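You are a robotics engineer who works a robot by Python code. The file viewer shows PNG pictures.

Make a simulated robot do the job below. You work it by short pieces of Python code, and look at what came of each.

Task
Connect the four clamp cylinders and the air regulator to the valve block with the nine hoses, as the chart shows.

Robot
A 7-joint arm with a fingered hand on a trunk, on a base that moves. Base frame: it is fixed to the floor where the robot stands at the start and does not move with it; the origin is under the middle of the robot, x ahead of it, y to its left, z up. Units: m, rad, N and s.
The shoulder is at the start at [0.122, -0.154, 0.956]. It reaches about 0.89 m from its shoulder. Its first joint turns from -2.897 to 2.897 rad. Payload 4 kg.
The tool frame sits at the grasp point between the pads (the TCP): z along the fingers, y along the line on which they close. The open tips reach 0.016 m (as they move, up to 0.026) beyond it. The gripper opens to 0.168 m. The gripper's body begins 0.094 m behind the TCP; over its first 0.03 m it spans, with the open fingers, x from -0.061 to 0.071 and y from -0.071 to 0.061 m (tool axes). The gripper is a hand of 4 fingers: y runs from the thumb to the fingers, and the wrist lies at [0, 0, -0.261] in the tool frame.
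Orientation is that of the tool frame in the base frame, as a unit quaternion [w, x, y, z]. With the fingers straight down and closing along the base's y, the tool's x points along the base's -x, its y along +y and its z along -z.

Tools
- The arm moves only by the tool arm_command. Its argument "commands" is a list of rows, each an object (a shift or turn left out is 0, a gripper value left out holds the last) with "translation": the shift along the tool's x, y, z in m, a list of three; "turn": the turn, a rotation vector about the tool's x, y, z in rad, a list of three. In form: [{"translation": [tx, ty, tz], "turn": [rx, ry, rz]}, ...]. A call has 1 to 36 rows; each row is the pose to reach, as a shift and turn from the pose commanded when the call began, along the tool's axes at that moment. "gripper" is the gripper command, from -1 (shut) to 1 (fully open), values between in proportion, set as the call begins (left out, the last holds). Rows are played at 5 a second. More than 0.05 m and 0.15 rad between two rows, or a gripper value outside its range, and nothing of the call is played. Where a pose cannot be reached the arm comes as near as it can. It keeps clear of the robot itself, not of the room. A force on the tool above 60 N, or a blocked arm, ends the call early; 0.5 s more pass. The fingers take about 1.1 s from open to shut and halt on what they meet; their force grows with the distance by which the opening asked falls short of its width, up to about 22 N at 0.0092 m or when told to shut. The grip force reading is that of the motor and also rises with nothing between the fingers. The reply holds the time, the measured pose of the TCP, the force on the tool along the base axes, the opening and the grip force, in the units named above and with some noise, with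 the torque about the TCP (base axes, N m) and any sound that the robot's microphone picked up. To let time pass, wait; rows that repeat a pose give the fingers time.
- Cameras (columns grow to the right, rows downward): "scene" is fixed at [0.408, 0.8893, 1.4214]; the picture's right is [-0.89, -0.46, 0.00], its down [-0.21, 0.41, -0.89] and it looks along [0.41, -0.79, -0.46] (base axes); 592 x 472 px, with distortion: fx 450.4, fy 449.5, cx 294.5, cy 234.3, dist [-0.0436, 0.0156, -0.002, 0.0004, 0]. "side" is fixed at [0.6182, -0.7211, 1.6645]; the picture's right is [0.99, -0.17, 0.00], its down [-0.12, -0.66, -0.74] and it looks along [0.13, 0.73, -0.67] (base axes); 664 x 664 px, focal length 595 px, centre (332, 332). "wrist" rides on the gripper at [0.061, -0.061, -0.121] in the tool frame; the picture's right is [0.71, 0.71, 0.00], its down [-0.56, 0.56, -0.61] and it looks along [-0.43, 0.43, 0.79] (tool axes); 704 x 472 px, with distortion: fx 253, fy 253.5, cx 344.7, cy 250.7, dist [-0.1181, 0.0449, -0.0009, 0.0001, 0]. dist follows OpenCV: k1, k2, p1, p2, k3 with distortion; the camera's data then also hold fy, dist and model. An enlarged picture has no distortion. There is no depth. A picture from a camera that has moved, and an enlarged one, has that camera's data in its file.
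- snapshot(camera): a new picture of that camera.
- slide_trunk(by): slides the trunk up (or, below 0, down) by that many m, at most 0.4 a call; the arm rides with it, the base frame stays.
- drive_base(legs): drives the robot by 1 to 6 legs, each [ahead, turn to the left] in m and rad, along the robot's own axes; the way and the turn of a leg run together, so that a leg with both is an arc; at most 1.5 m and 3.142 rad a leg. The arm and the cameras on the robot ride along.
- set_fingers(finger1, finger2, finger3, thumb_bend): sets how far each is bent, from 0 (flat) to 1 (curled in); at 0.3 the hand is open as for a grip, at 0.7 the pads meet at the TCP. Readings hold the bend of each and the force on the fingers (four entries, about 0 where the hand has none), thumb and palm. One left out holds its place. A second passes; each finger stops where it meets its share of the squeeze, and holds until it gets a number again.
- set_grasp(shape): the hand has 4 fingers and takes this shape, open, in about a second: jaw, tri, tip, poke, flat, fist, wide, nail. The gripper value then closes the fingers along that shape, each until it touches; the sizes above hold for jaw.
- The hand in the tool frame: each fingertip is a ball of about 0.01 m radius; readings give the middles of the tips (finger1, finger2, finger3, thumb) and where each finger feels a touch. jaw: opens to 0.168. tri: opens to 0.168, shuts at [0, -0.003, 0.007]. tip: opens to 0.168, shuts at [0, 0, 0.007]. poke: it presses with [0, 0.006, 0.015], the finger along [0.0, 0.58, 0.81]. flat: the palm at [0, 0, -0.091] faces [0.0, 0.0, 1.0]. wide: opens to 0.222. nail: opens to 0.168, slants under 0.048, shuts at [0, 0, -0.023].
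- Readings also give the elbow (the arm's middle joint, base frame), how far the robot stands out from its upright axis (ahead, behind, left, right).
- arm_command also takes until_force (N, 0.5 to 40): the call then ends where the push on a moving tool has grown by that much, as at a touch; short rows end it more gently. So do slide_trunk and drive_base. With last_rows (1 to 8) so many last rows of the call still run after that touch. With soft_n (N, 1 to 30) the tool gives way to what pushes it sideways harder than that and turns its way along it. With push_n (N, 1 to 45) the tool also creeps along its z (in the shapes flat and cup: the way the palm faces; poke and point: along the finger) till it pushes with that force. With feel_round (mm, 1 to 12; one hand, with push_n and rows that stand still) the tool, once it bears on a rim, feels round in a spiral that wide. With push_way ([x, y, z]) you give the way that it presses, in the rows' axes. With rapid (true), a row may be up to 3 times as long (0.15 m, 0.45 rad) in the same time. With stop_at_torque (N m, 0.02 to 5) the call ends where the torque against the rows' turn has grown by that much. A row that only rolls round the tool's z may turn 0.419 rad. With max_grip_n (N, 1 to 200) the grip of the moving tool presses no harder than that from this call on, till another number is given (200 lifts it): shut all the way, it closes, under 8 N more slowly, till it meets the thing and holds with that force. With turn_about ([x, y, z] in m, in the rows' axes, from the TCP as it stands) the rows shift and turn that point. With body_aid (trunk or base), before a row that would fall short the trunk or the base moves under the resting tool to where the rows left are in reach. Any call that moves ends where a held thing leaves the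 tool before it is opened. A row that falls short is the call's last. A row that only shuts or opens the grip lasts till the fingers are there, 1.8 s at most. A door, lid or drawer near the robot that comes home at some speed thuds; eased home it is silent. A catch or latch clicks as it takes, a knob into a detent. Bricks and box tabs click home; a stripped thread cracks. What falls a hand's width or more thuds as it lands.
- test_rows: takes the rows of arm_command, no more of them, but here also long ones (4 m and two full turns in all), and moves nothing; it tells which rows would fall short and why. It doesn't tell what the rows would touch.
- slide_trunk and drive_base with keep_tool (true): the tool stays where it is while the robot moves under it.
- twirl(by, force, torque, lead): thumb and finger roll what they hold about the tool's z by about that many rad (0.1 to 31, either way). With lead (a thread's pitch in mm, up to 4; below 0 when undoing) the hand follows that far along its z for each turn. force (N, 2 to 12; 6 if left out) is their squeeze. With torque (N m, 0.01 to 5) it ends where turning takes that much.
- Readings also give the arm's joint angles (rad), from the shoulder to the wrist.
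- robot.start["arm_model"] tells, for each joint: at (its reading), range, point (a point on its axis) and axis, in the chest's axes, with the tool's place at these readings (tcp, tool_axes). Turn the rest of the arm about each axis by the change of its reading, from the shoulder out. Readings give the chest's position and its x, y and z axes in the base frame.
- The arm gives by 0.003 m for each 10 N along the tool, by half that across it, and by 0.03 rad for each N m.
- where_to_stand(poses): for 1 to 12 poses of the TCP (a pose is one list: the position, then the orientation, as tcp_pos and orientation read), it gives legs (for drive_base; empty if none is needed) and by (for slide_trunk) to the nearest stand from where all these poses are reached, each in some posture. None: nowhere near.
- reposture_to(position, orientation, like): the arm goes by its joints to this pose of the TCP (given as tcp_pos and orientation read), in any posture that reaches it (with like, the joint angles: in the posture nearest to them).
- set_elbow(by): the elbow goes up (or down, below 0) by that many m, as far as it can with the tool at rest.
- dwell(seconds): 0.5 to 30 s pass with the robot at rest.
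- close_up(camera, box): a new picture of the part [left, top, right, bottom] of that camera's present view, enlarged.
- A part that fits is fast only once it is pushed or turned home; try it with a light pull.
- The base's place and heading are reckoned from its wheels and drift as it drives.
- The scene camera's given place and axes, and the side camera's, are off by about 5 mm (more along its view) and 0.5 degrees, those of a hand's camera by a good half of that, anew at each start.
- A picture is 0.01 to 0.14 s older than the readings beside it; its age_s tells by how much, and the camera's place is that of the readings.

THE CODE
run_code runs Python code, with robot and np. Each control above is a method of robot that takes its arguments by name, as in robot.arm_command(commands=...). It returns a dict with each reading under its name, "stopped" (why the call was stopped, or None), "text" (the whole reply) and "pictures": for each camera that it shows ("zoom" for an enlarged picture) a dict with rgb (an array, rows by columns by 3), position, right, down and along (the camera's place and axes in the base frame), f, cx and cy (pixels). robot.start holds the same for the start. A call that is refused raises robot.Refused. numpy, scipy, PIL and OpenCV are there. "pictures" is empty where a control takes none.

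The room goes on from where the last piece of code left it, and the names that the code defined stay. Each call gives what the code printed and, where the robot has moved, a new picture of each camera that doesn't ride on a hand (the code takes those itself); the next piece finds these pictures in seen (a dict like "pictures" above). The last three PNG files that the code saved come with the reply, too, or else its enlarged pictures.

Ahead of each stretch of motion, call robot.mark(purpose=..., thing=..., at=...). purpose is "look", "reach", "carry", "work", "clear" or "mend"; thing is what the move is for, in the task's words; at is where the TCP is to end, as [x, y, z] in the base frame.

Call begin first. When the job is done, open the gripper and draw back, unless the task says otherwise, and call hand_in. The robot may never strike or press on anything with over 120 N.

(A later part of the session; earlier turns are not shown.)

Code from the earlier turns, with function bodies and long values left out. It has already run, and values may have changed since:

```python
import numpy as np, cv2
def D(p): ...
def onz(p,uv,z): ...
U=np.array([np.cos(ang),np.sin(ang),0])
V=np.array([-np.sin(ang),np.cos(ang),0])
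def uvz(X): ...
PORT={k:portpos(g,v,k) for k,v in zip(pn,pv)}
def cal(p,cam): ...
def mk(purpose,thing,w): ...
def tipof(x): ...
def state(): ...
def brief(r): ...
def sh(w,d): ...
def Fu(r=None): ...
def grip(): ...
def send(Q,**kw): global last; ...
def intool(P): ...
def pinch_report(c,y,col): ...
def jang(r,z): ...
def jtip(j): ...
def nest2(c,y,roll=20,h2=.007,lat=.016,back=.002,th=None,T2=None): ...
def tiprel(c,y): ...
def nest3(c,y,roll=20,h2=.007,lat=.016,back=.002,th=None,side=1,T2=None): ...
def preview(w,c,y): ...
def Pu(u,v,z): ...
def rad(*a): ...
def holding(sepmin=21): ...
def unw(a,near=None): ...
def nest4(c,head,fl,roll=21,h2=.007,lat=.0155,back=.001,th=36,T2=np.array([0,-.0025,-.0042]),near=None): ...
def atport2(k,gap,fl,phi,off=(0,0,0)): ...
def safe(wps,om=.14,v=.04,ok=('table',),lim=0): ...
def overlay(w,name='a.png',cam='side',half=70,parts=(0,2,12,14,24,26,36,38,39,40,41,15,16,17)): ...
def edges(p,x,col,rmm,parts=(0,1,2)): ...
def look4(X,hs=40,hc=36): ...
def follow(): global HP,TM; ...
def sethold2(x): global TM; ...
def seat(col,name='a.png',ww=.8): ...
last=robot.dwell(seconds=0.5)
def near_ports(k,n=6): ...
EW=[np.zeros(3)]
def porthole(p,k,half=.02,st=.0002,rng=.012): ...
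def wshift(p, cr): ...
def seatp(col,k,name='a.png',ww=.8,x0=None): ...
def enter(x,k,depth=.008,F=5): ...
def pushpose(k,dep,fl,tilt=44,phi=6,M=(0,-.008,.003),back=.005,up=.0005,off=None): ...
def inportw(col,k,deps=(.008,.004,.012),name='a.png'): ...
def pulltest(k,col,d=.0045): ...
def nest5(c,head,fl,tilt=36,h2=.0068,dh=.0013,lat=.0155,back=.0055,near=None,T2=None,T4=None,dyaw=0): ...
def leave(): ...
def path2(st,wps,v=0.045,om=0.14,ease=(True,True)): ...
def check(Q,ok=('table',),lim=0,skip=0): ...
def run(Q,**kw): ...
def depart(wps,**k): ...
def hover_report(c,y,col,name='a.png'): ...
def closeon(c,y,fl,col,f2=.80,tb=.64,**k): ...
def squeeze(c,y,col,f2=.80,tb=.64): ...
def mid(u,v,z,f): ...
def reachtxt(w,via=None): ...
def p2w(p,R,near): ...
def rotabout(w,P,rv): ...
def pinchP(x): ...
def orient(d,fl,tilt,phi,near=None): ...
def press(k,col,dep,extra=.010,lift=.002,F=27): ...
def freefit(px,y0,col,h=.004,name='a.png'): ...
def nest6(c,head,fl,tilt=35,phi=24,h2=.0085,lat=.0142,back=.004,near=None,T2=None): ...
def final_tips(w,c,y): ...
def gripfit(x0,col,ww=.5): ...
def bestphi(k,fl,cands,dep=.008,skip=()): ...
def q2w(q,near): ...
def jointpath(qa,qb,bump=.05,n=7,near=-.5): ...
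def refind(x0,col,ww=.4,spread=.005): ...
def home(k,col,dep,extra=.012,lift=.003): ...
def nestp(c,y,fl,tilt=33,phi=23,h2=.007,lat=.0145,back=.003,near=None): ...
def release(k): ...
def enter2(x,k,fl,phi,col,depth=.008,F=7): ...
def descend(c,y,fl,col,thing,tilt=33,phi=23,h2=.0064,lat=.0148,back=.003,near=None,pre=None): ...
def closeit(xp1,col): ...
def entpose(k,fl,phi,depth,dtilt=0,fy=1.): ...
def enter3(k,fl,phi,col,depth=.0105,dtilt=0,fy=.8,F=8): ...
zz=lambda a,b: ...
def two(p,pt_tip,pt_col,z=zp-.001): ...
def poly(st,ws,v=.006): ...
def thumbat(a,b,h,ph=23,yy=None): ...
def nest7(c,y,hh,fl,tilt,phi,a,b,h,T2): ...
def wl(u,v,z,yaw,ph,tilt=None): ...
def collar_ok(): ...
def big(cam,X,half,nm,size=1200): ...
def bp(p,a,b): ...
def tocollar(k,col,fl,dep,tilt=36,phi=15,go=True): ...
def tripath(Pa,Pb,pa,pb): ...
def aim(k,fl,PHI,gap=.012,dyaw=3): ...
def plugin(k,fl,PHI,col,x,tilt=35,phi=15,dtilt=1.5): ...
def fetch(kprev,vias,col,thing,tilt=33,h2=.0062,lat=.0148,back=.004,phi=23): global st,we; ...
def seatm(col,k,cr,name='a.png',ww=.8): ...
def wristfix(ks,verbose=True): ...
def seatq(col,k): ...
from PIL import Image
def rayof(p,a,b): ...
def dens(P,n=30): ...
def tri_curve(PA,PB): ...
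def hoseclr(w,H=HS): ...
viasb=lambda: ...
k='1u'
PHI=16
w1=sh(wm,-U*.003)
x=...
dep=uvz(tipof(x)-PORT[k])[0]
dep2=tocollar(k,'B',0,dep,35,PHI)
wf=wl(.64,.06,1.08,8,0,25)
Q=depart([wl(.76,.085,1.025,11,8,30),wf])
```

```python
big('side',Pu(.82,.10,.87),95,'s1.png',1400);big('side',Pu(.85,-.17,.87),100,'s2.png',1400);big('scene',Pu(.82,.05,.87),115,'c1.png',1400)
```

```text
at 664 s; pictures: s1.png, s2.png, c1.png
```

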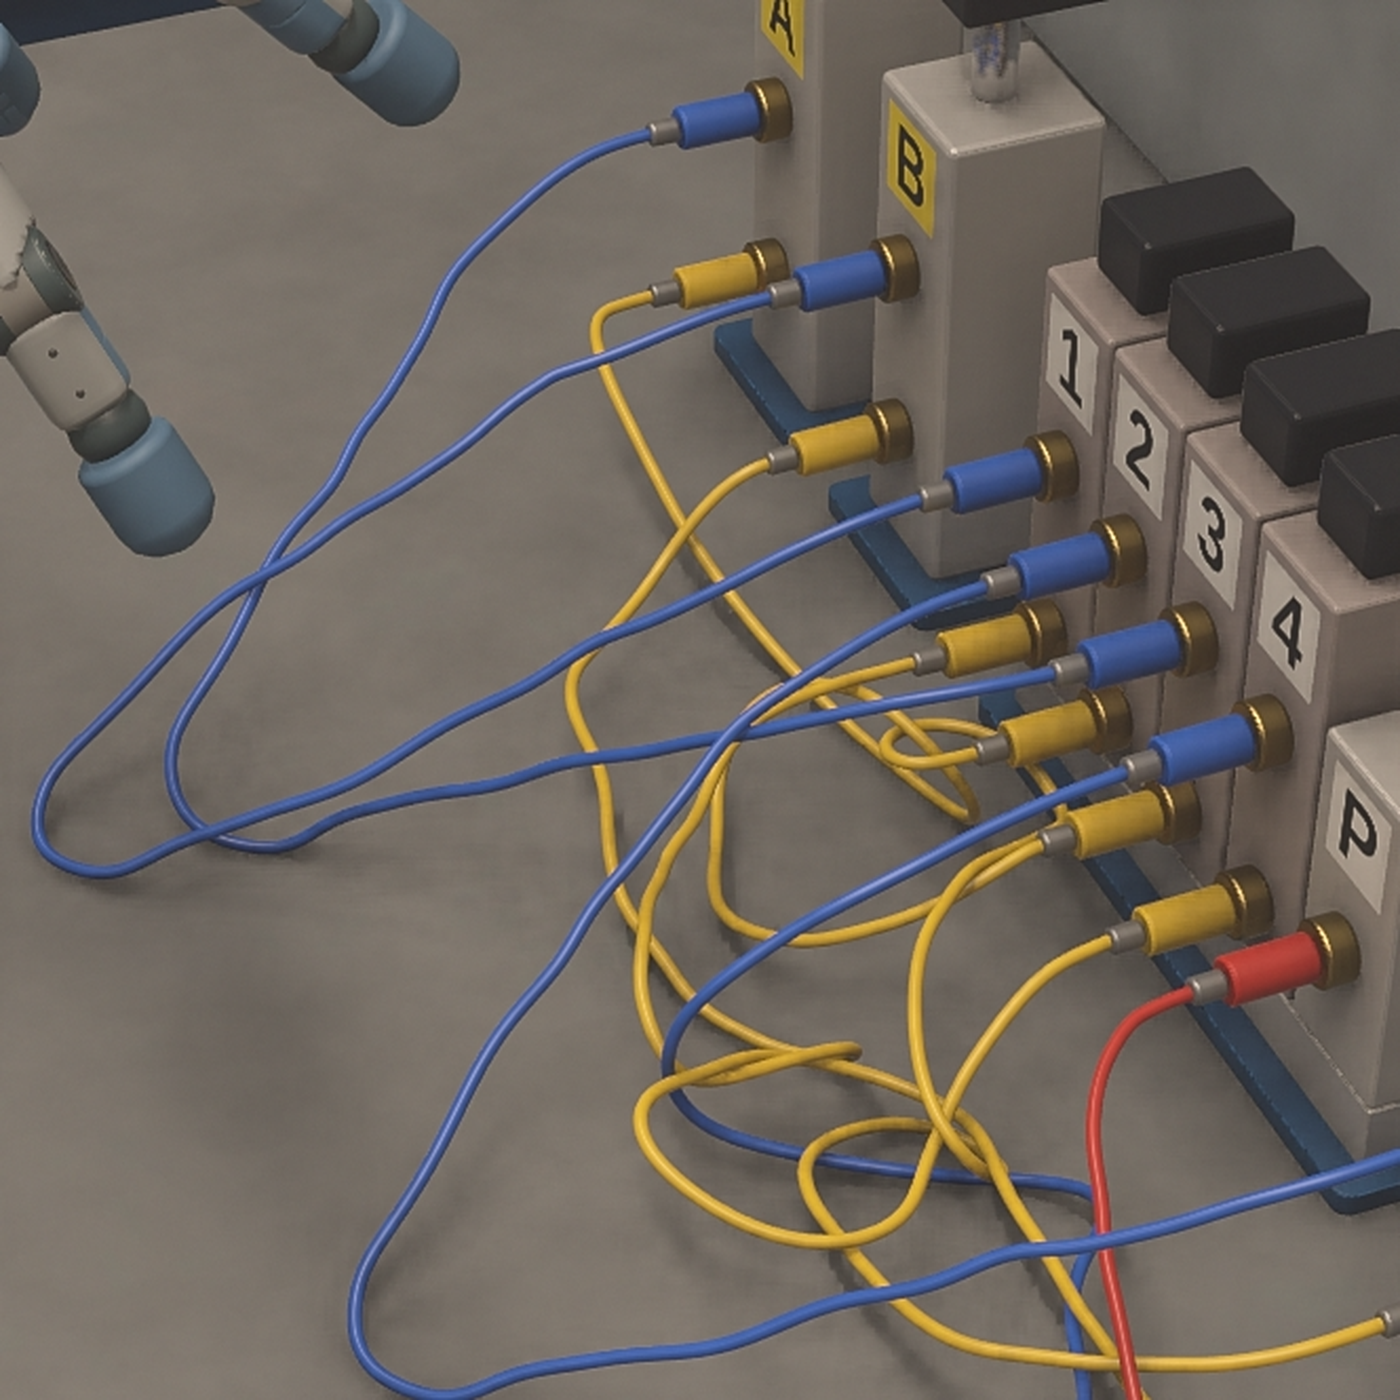

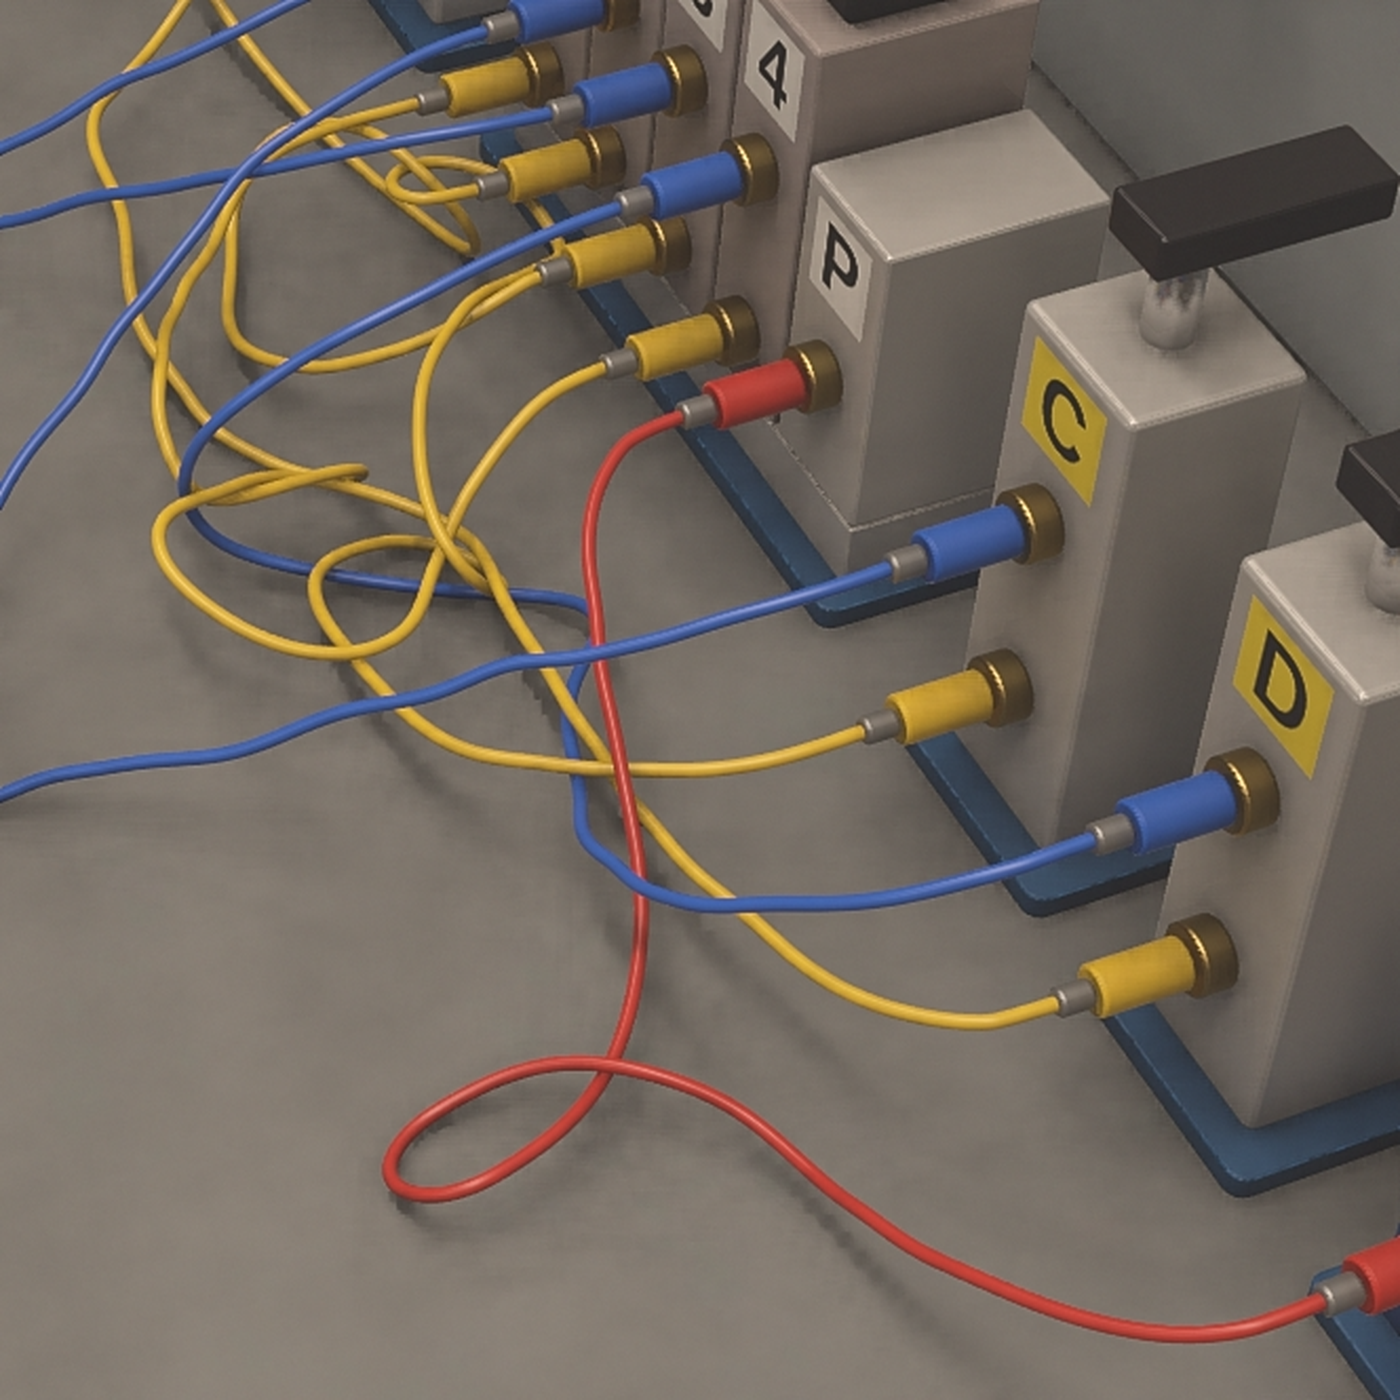

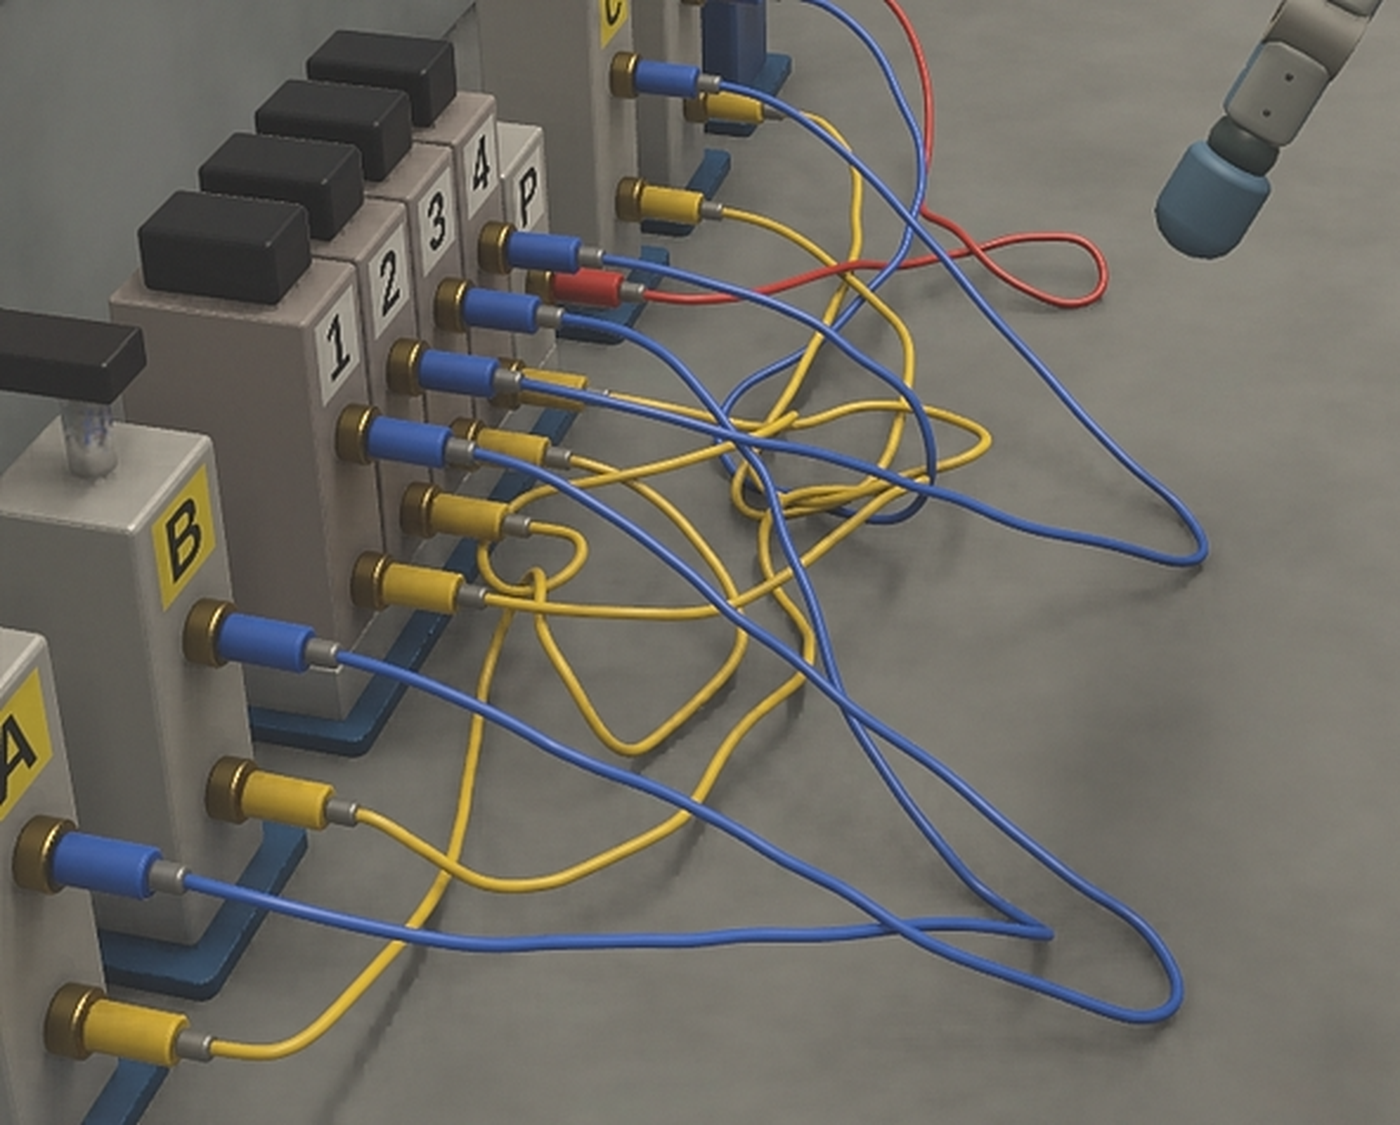

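```python
pS=cal(robot.snapshot(camera='side')['pictures']['side'],'side')
Xt=onz(pS,(343,336),.835);print(uvz(Xt))
big('side',Xt,32,'s1.png',1200);big('scene',Xt,32,'c1.png',1200)
pw=robot.snapshot(camera='wrist')['pictures']['wrist'];Image.fromarray(pw['rgb']).resize((1408,944),Image.LANCZOS).save('a.png')
```

```text
[ 0.8017 -0.0148  0.835 ]
at 664 s; pictures: s1.png, c1.png, a.png
```

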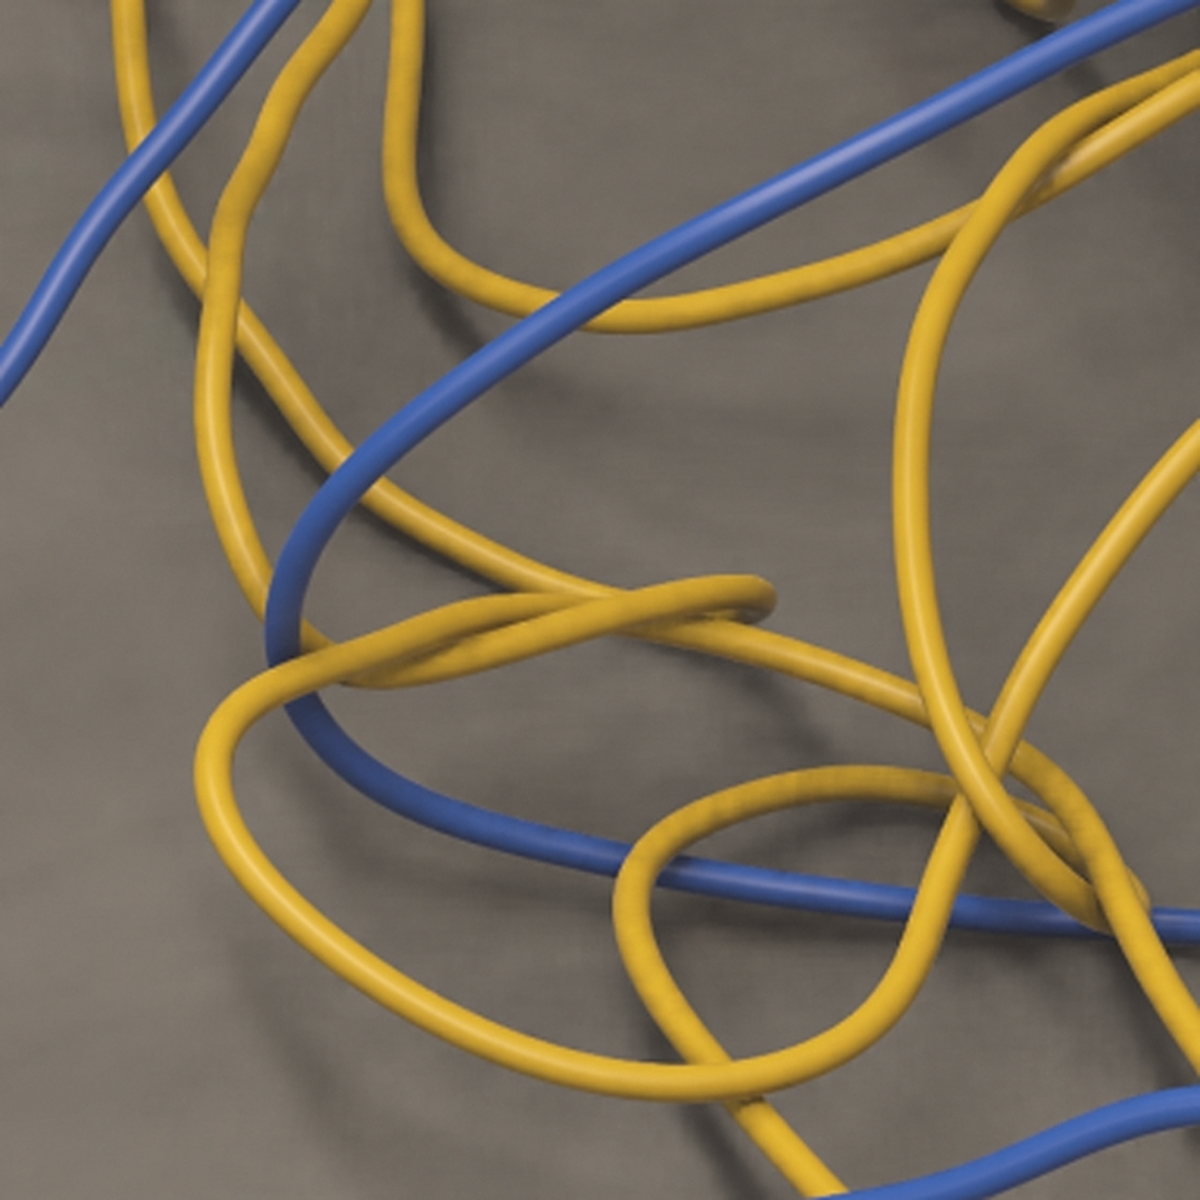

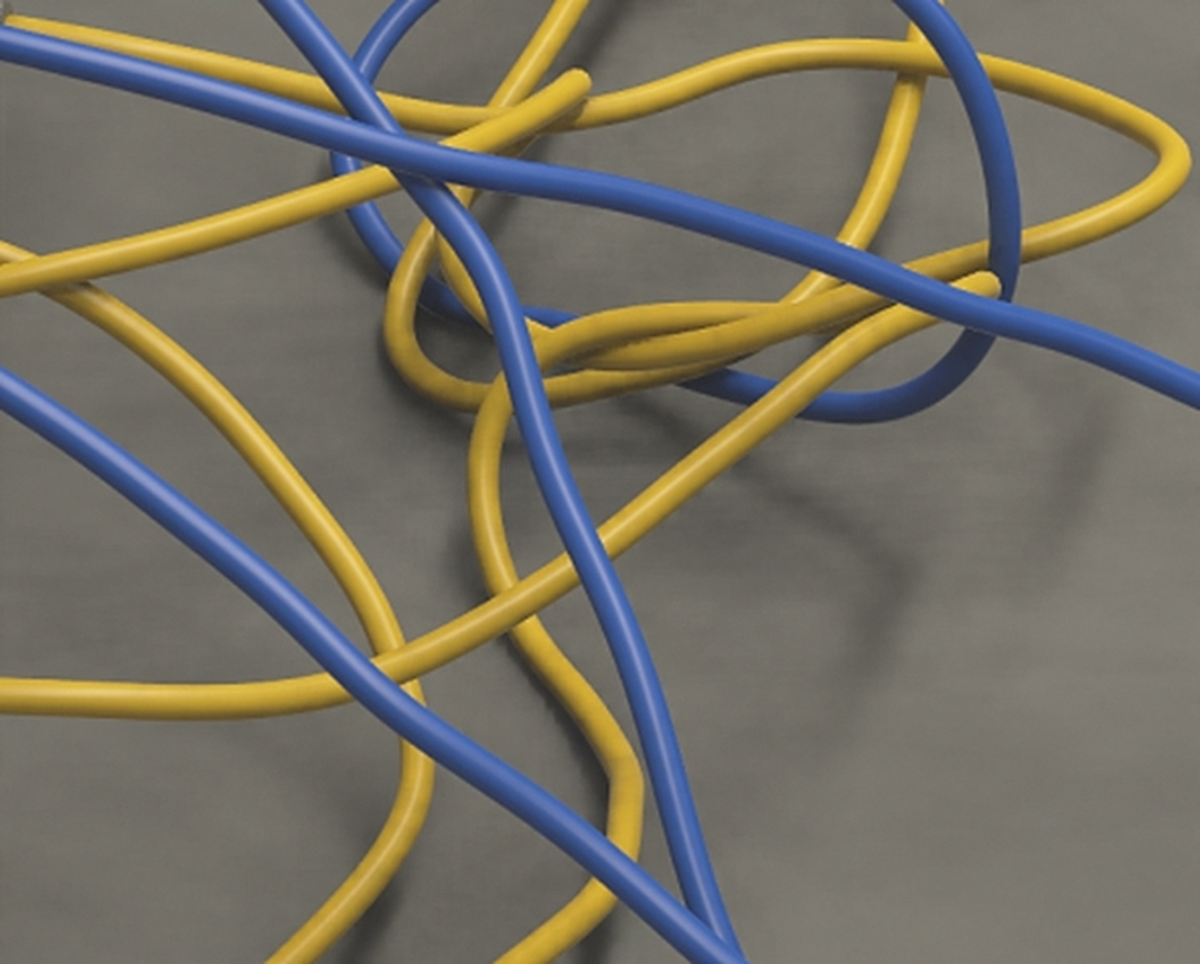

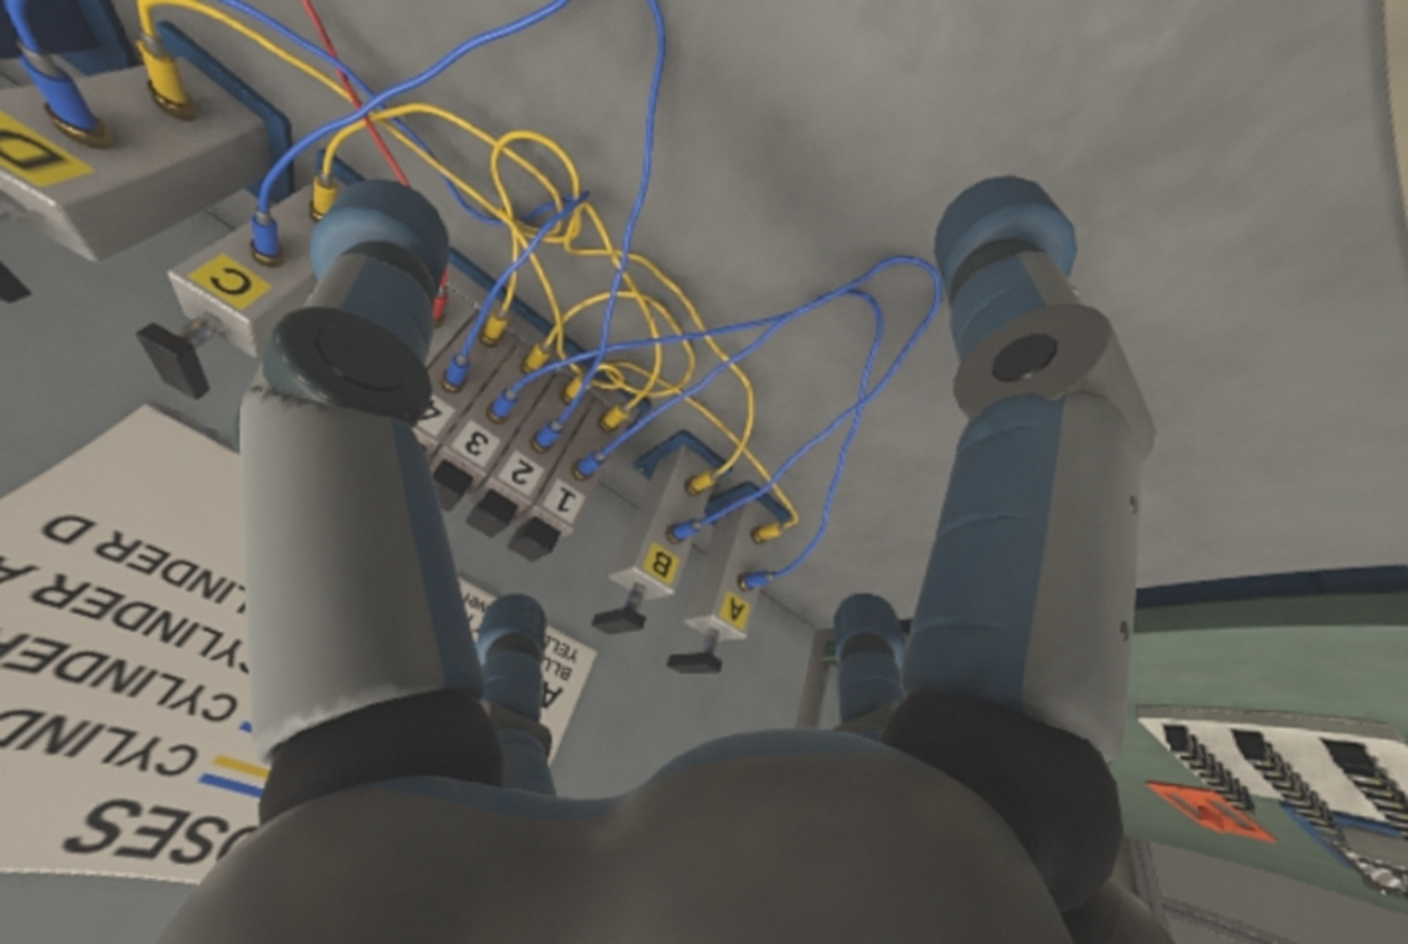

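```python
z=robot.close_up(camera='wrist',box=[225,55,345,150])['pictures']['zoom']['rgb'];Image.fromarray(z).resize((1200,int(1200*z.shape[0]/z.shape[1])),Image.LANCZOS).save('a.png')
big('side',PORT['AIR'],45,'s1.png',700)
z=robot.close_up(camera='scene',box=[25,45,215,270])['pictures']['zoom']['rgb'];Image.fromarray(z).save('c1.png')
```

```text
at 664 s; pictures: a.png, s1.png, c1.png
```

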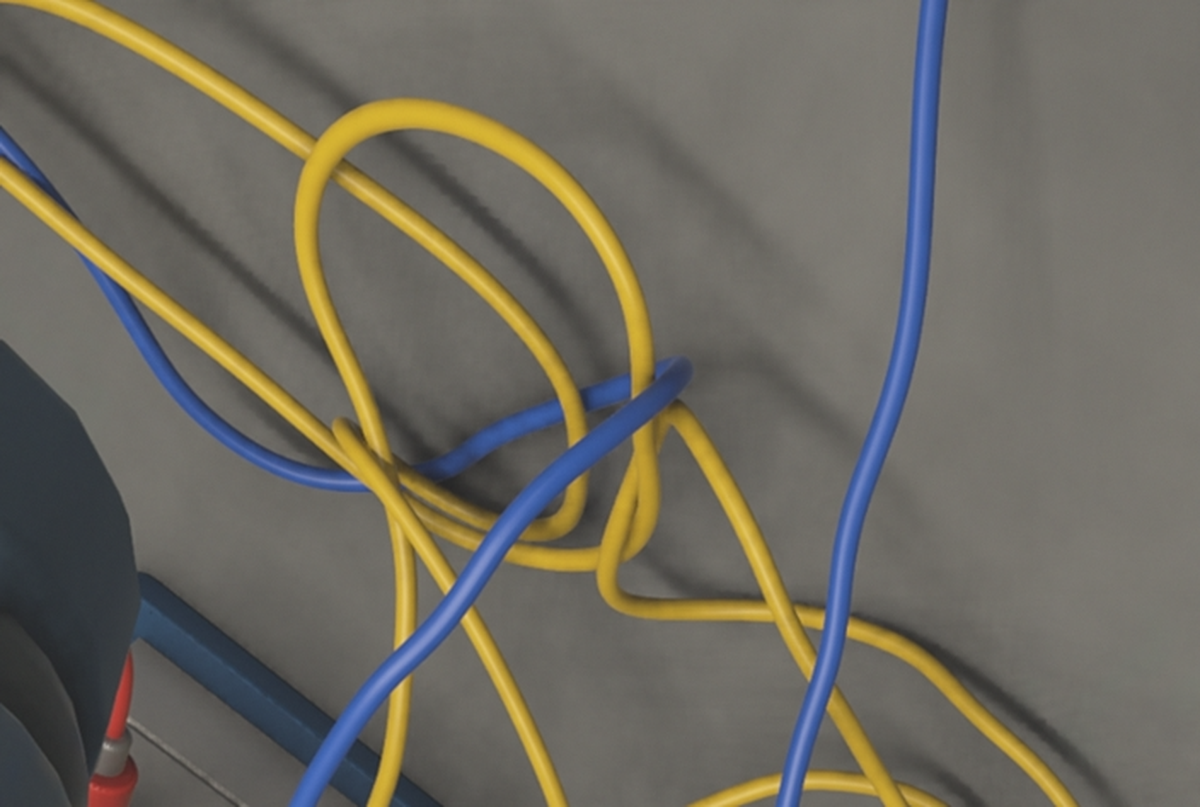

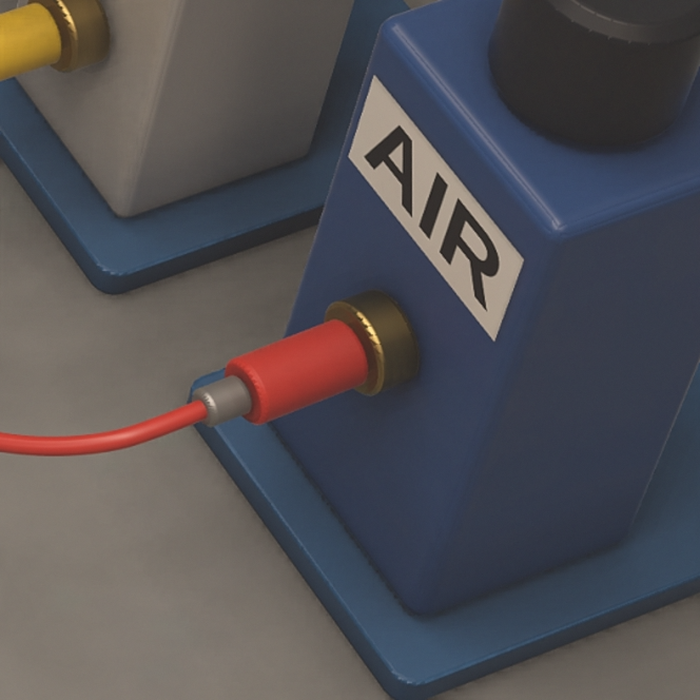

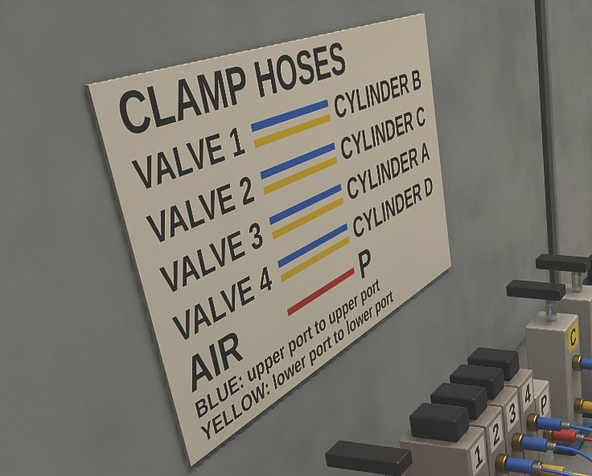

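Request:
hand_in()

```text
Handed in.
```

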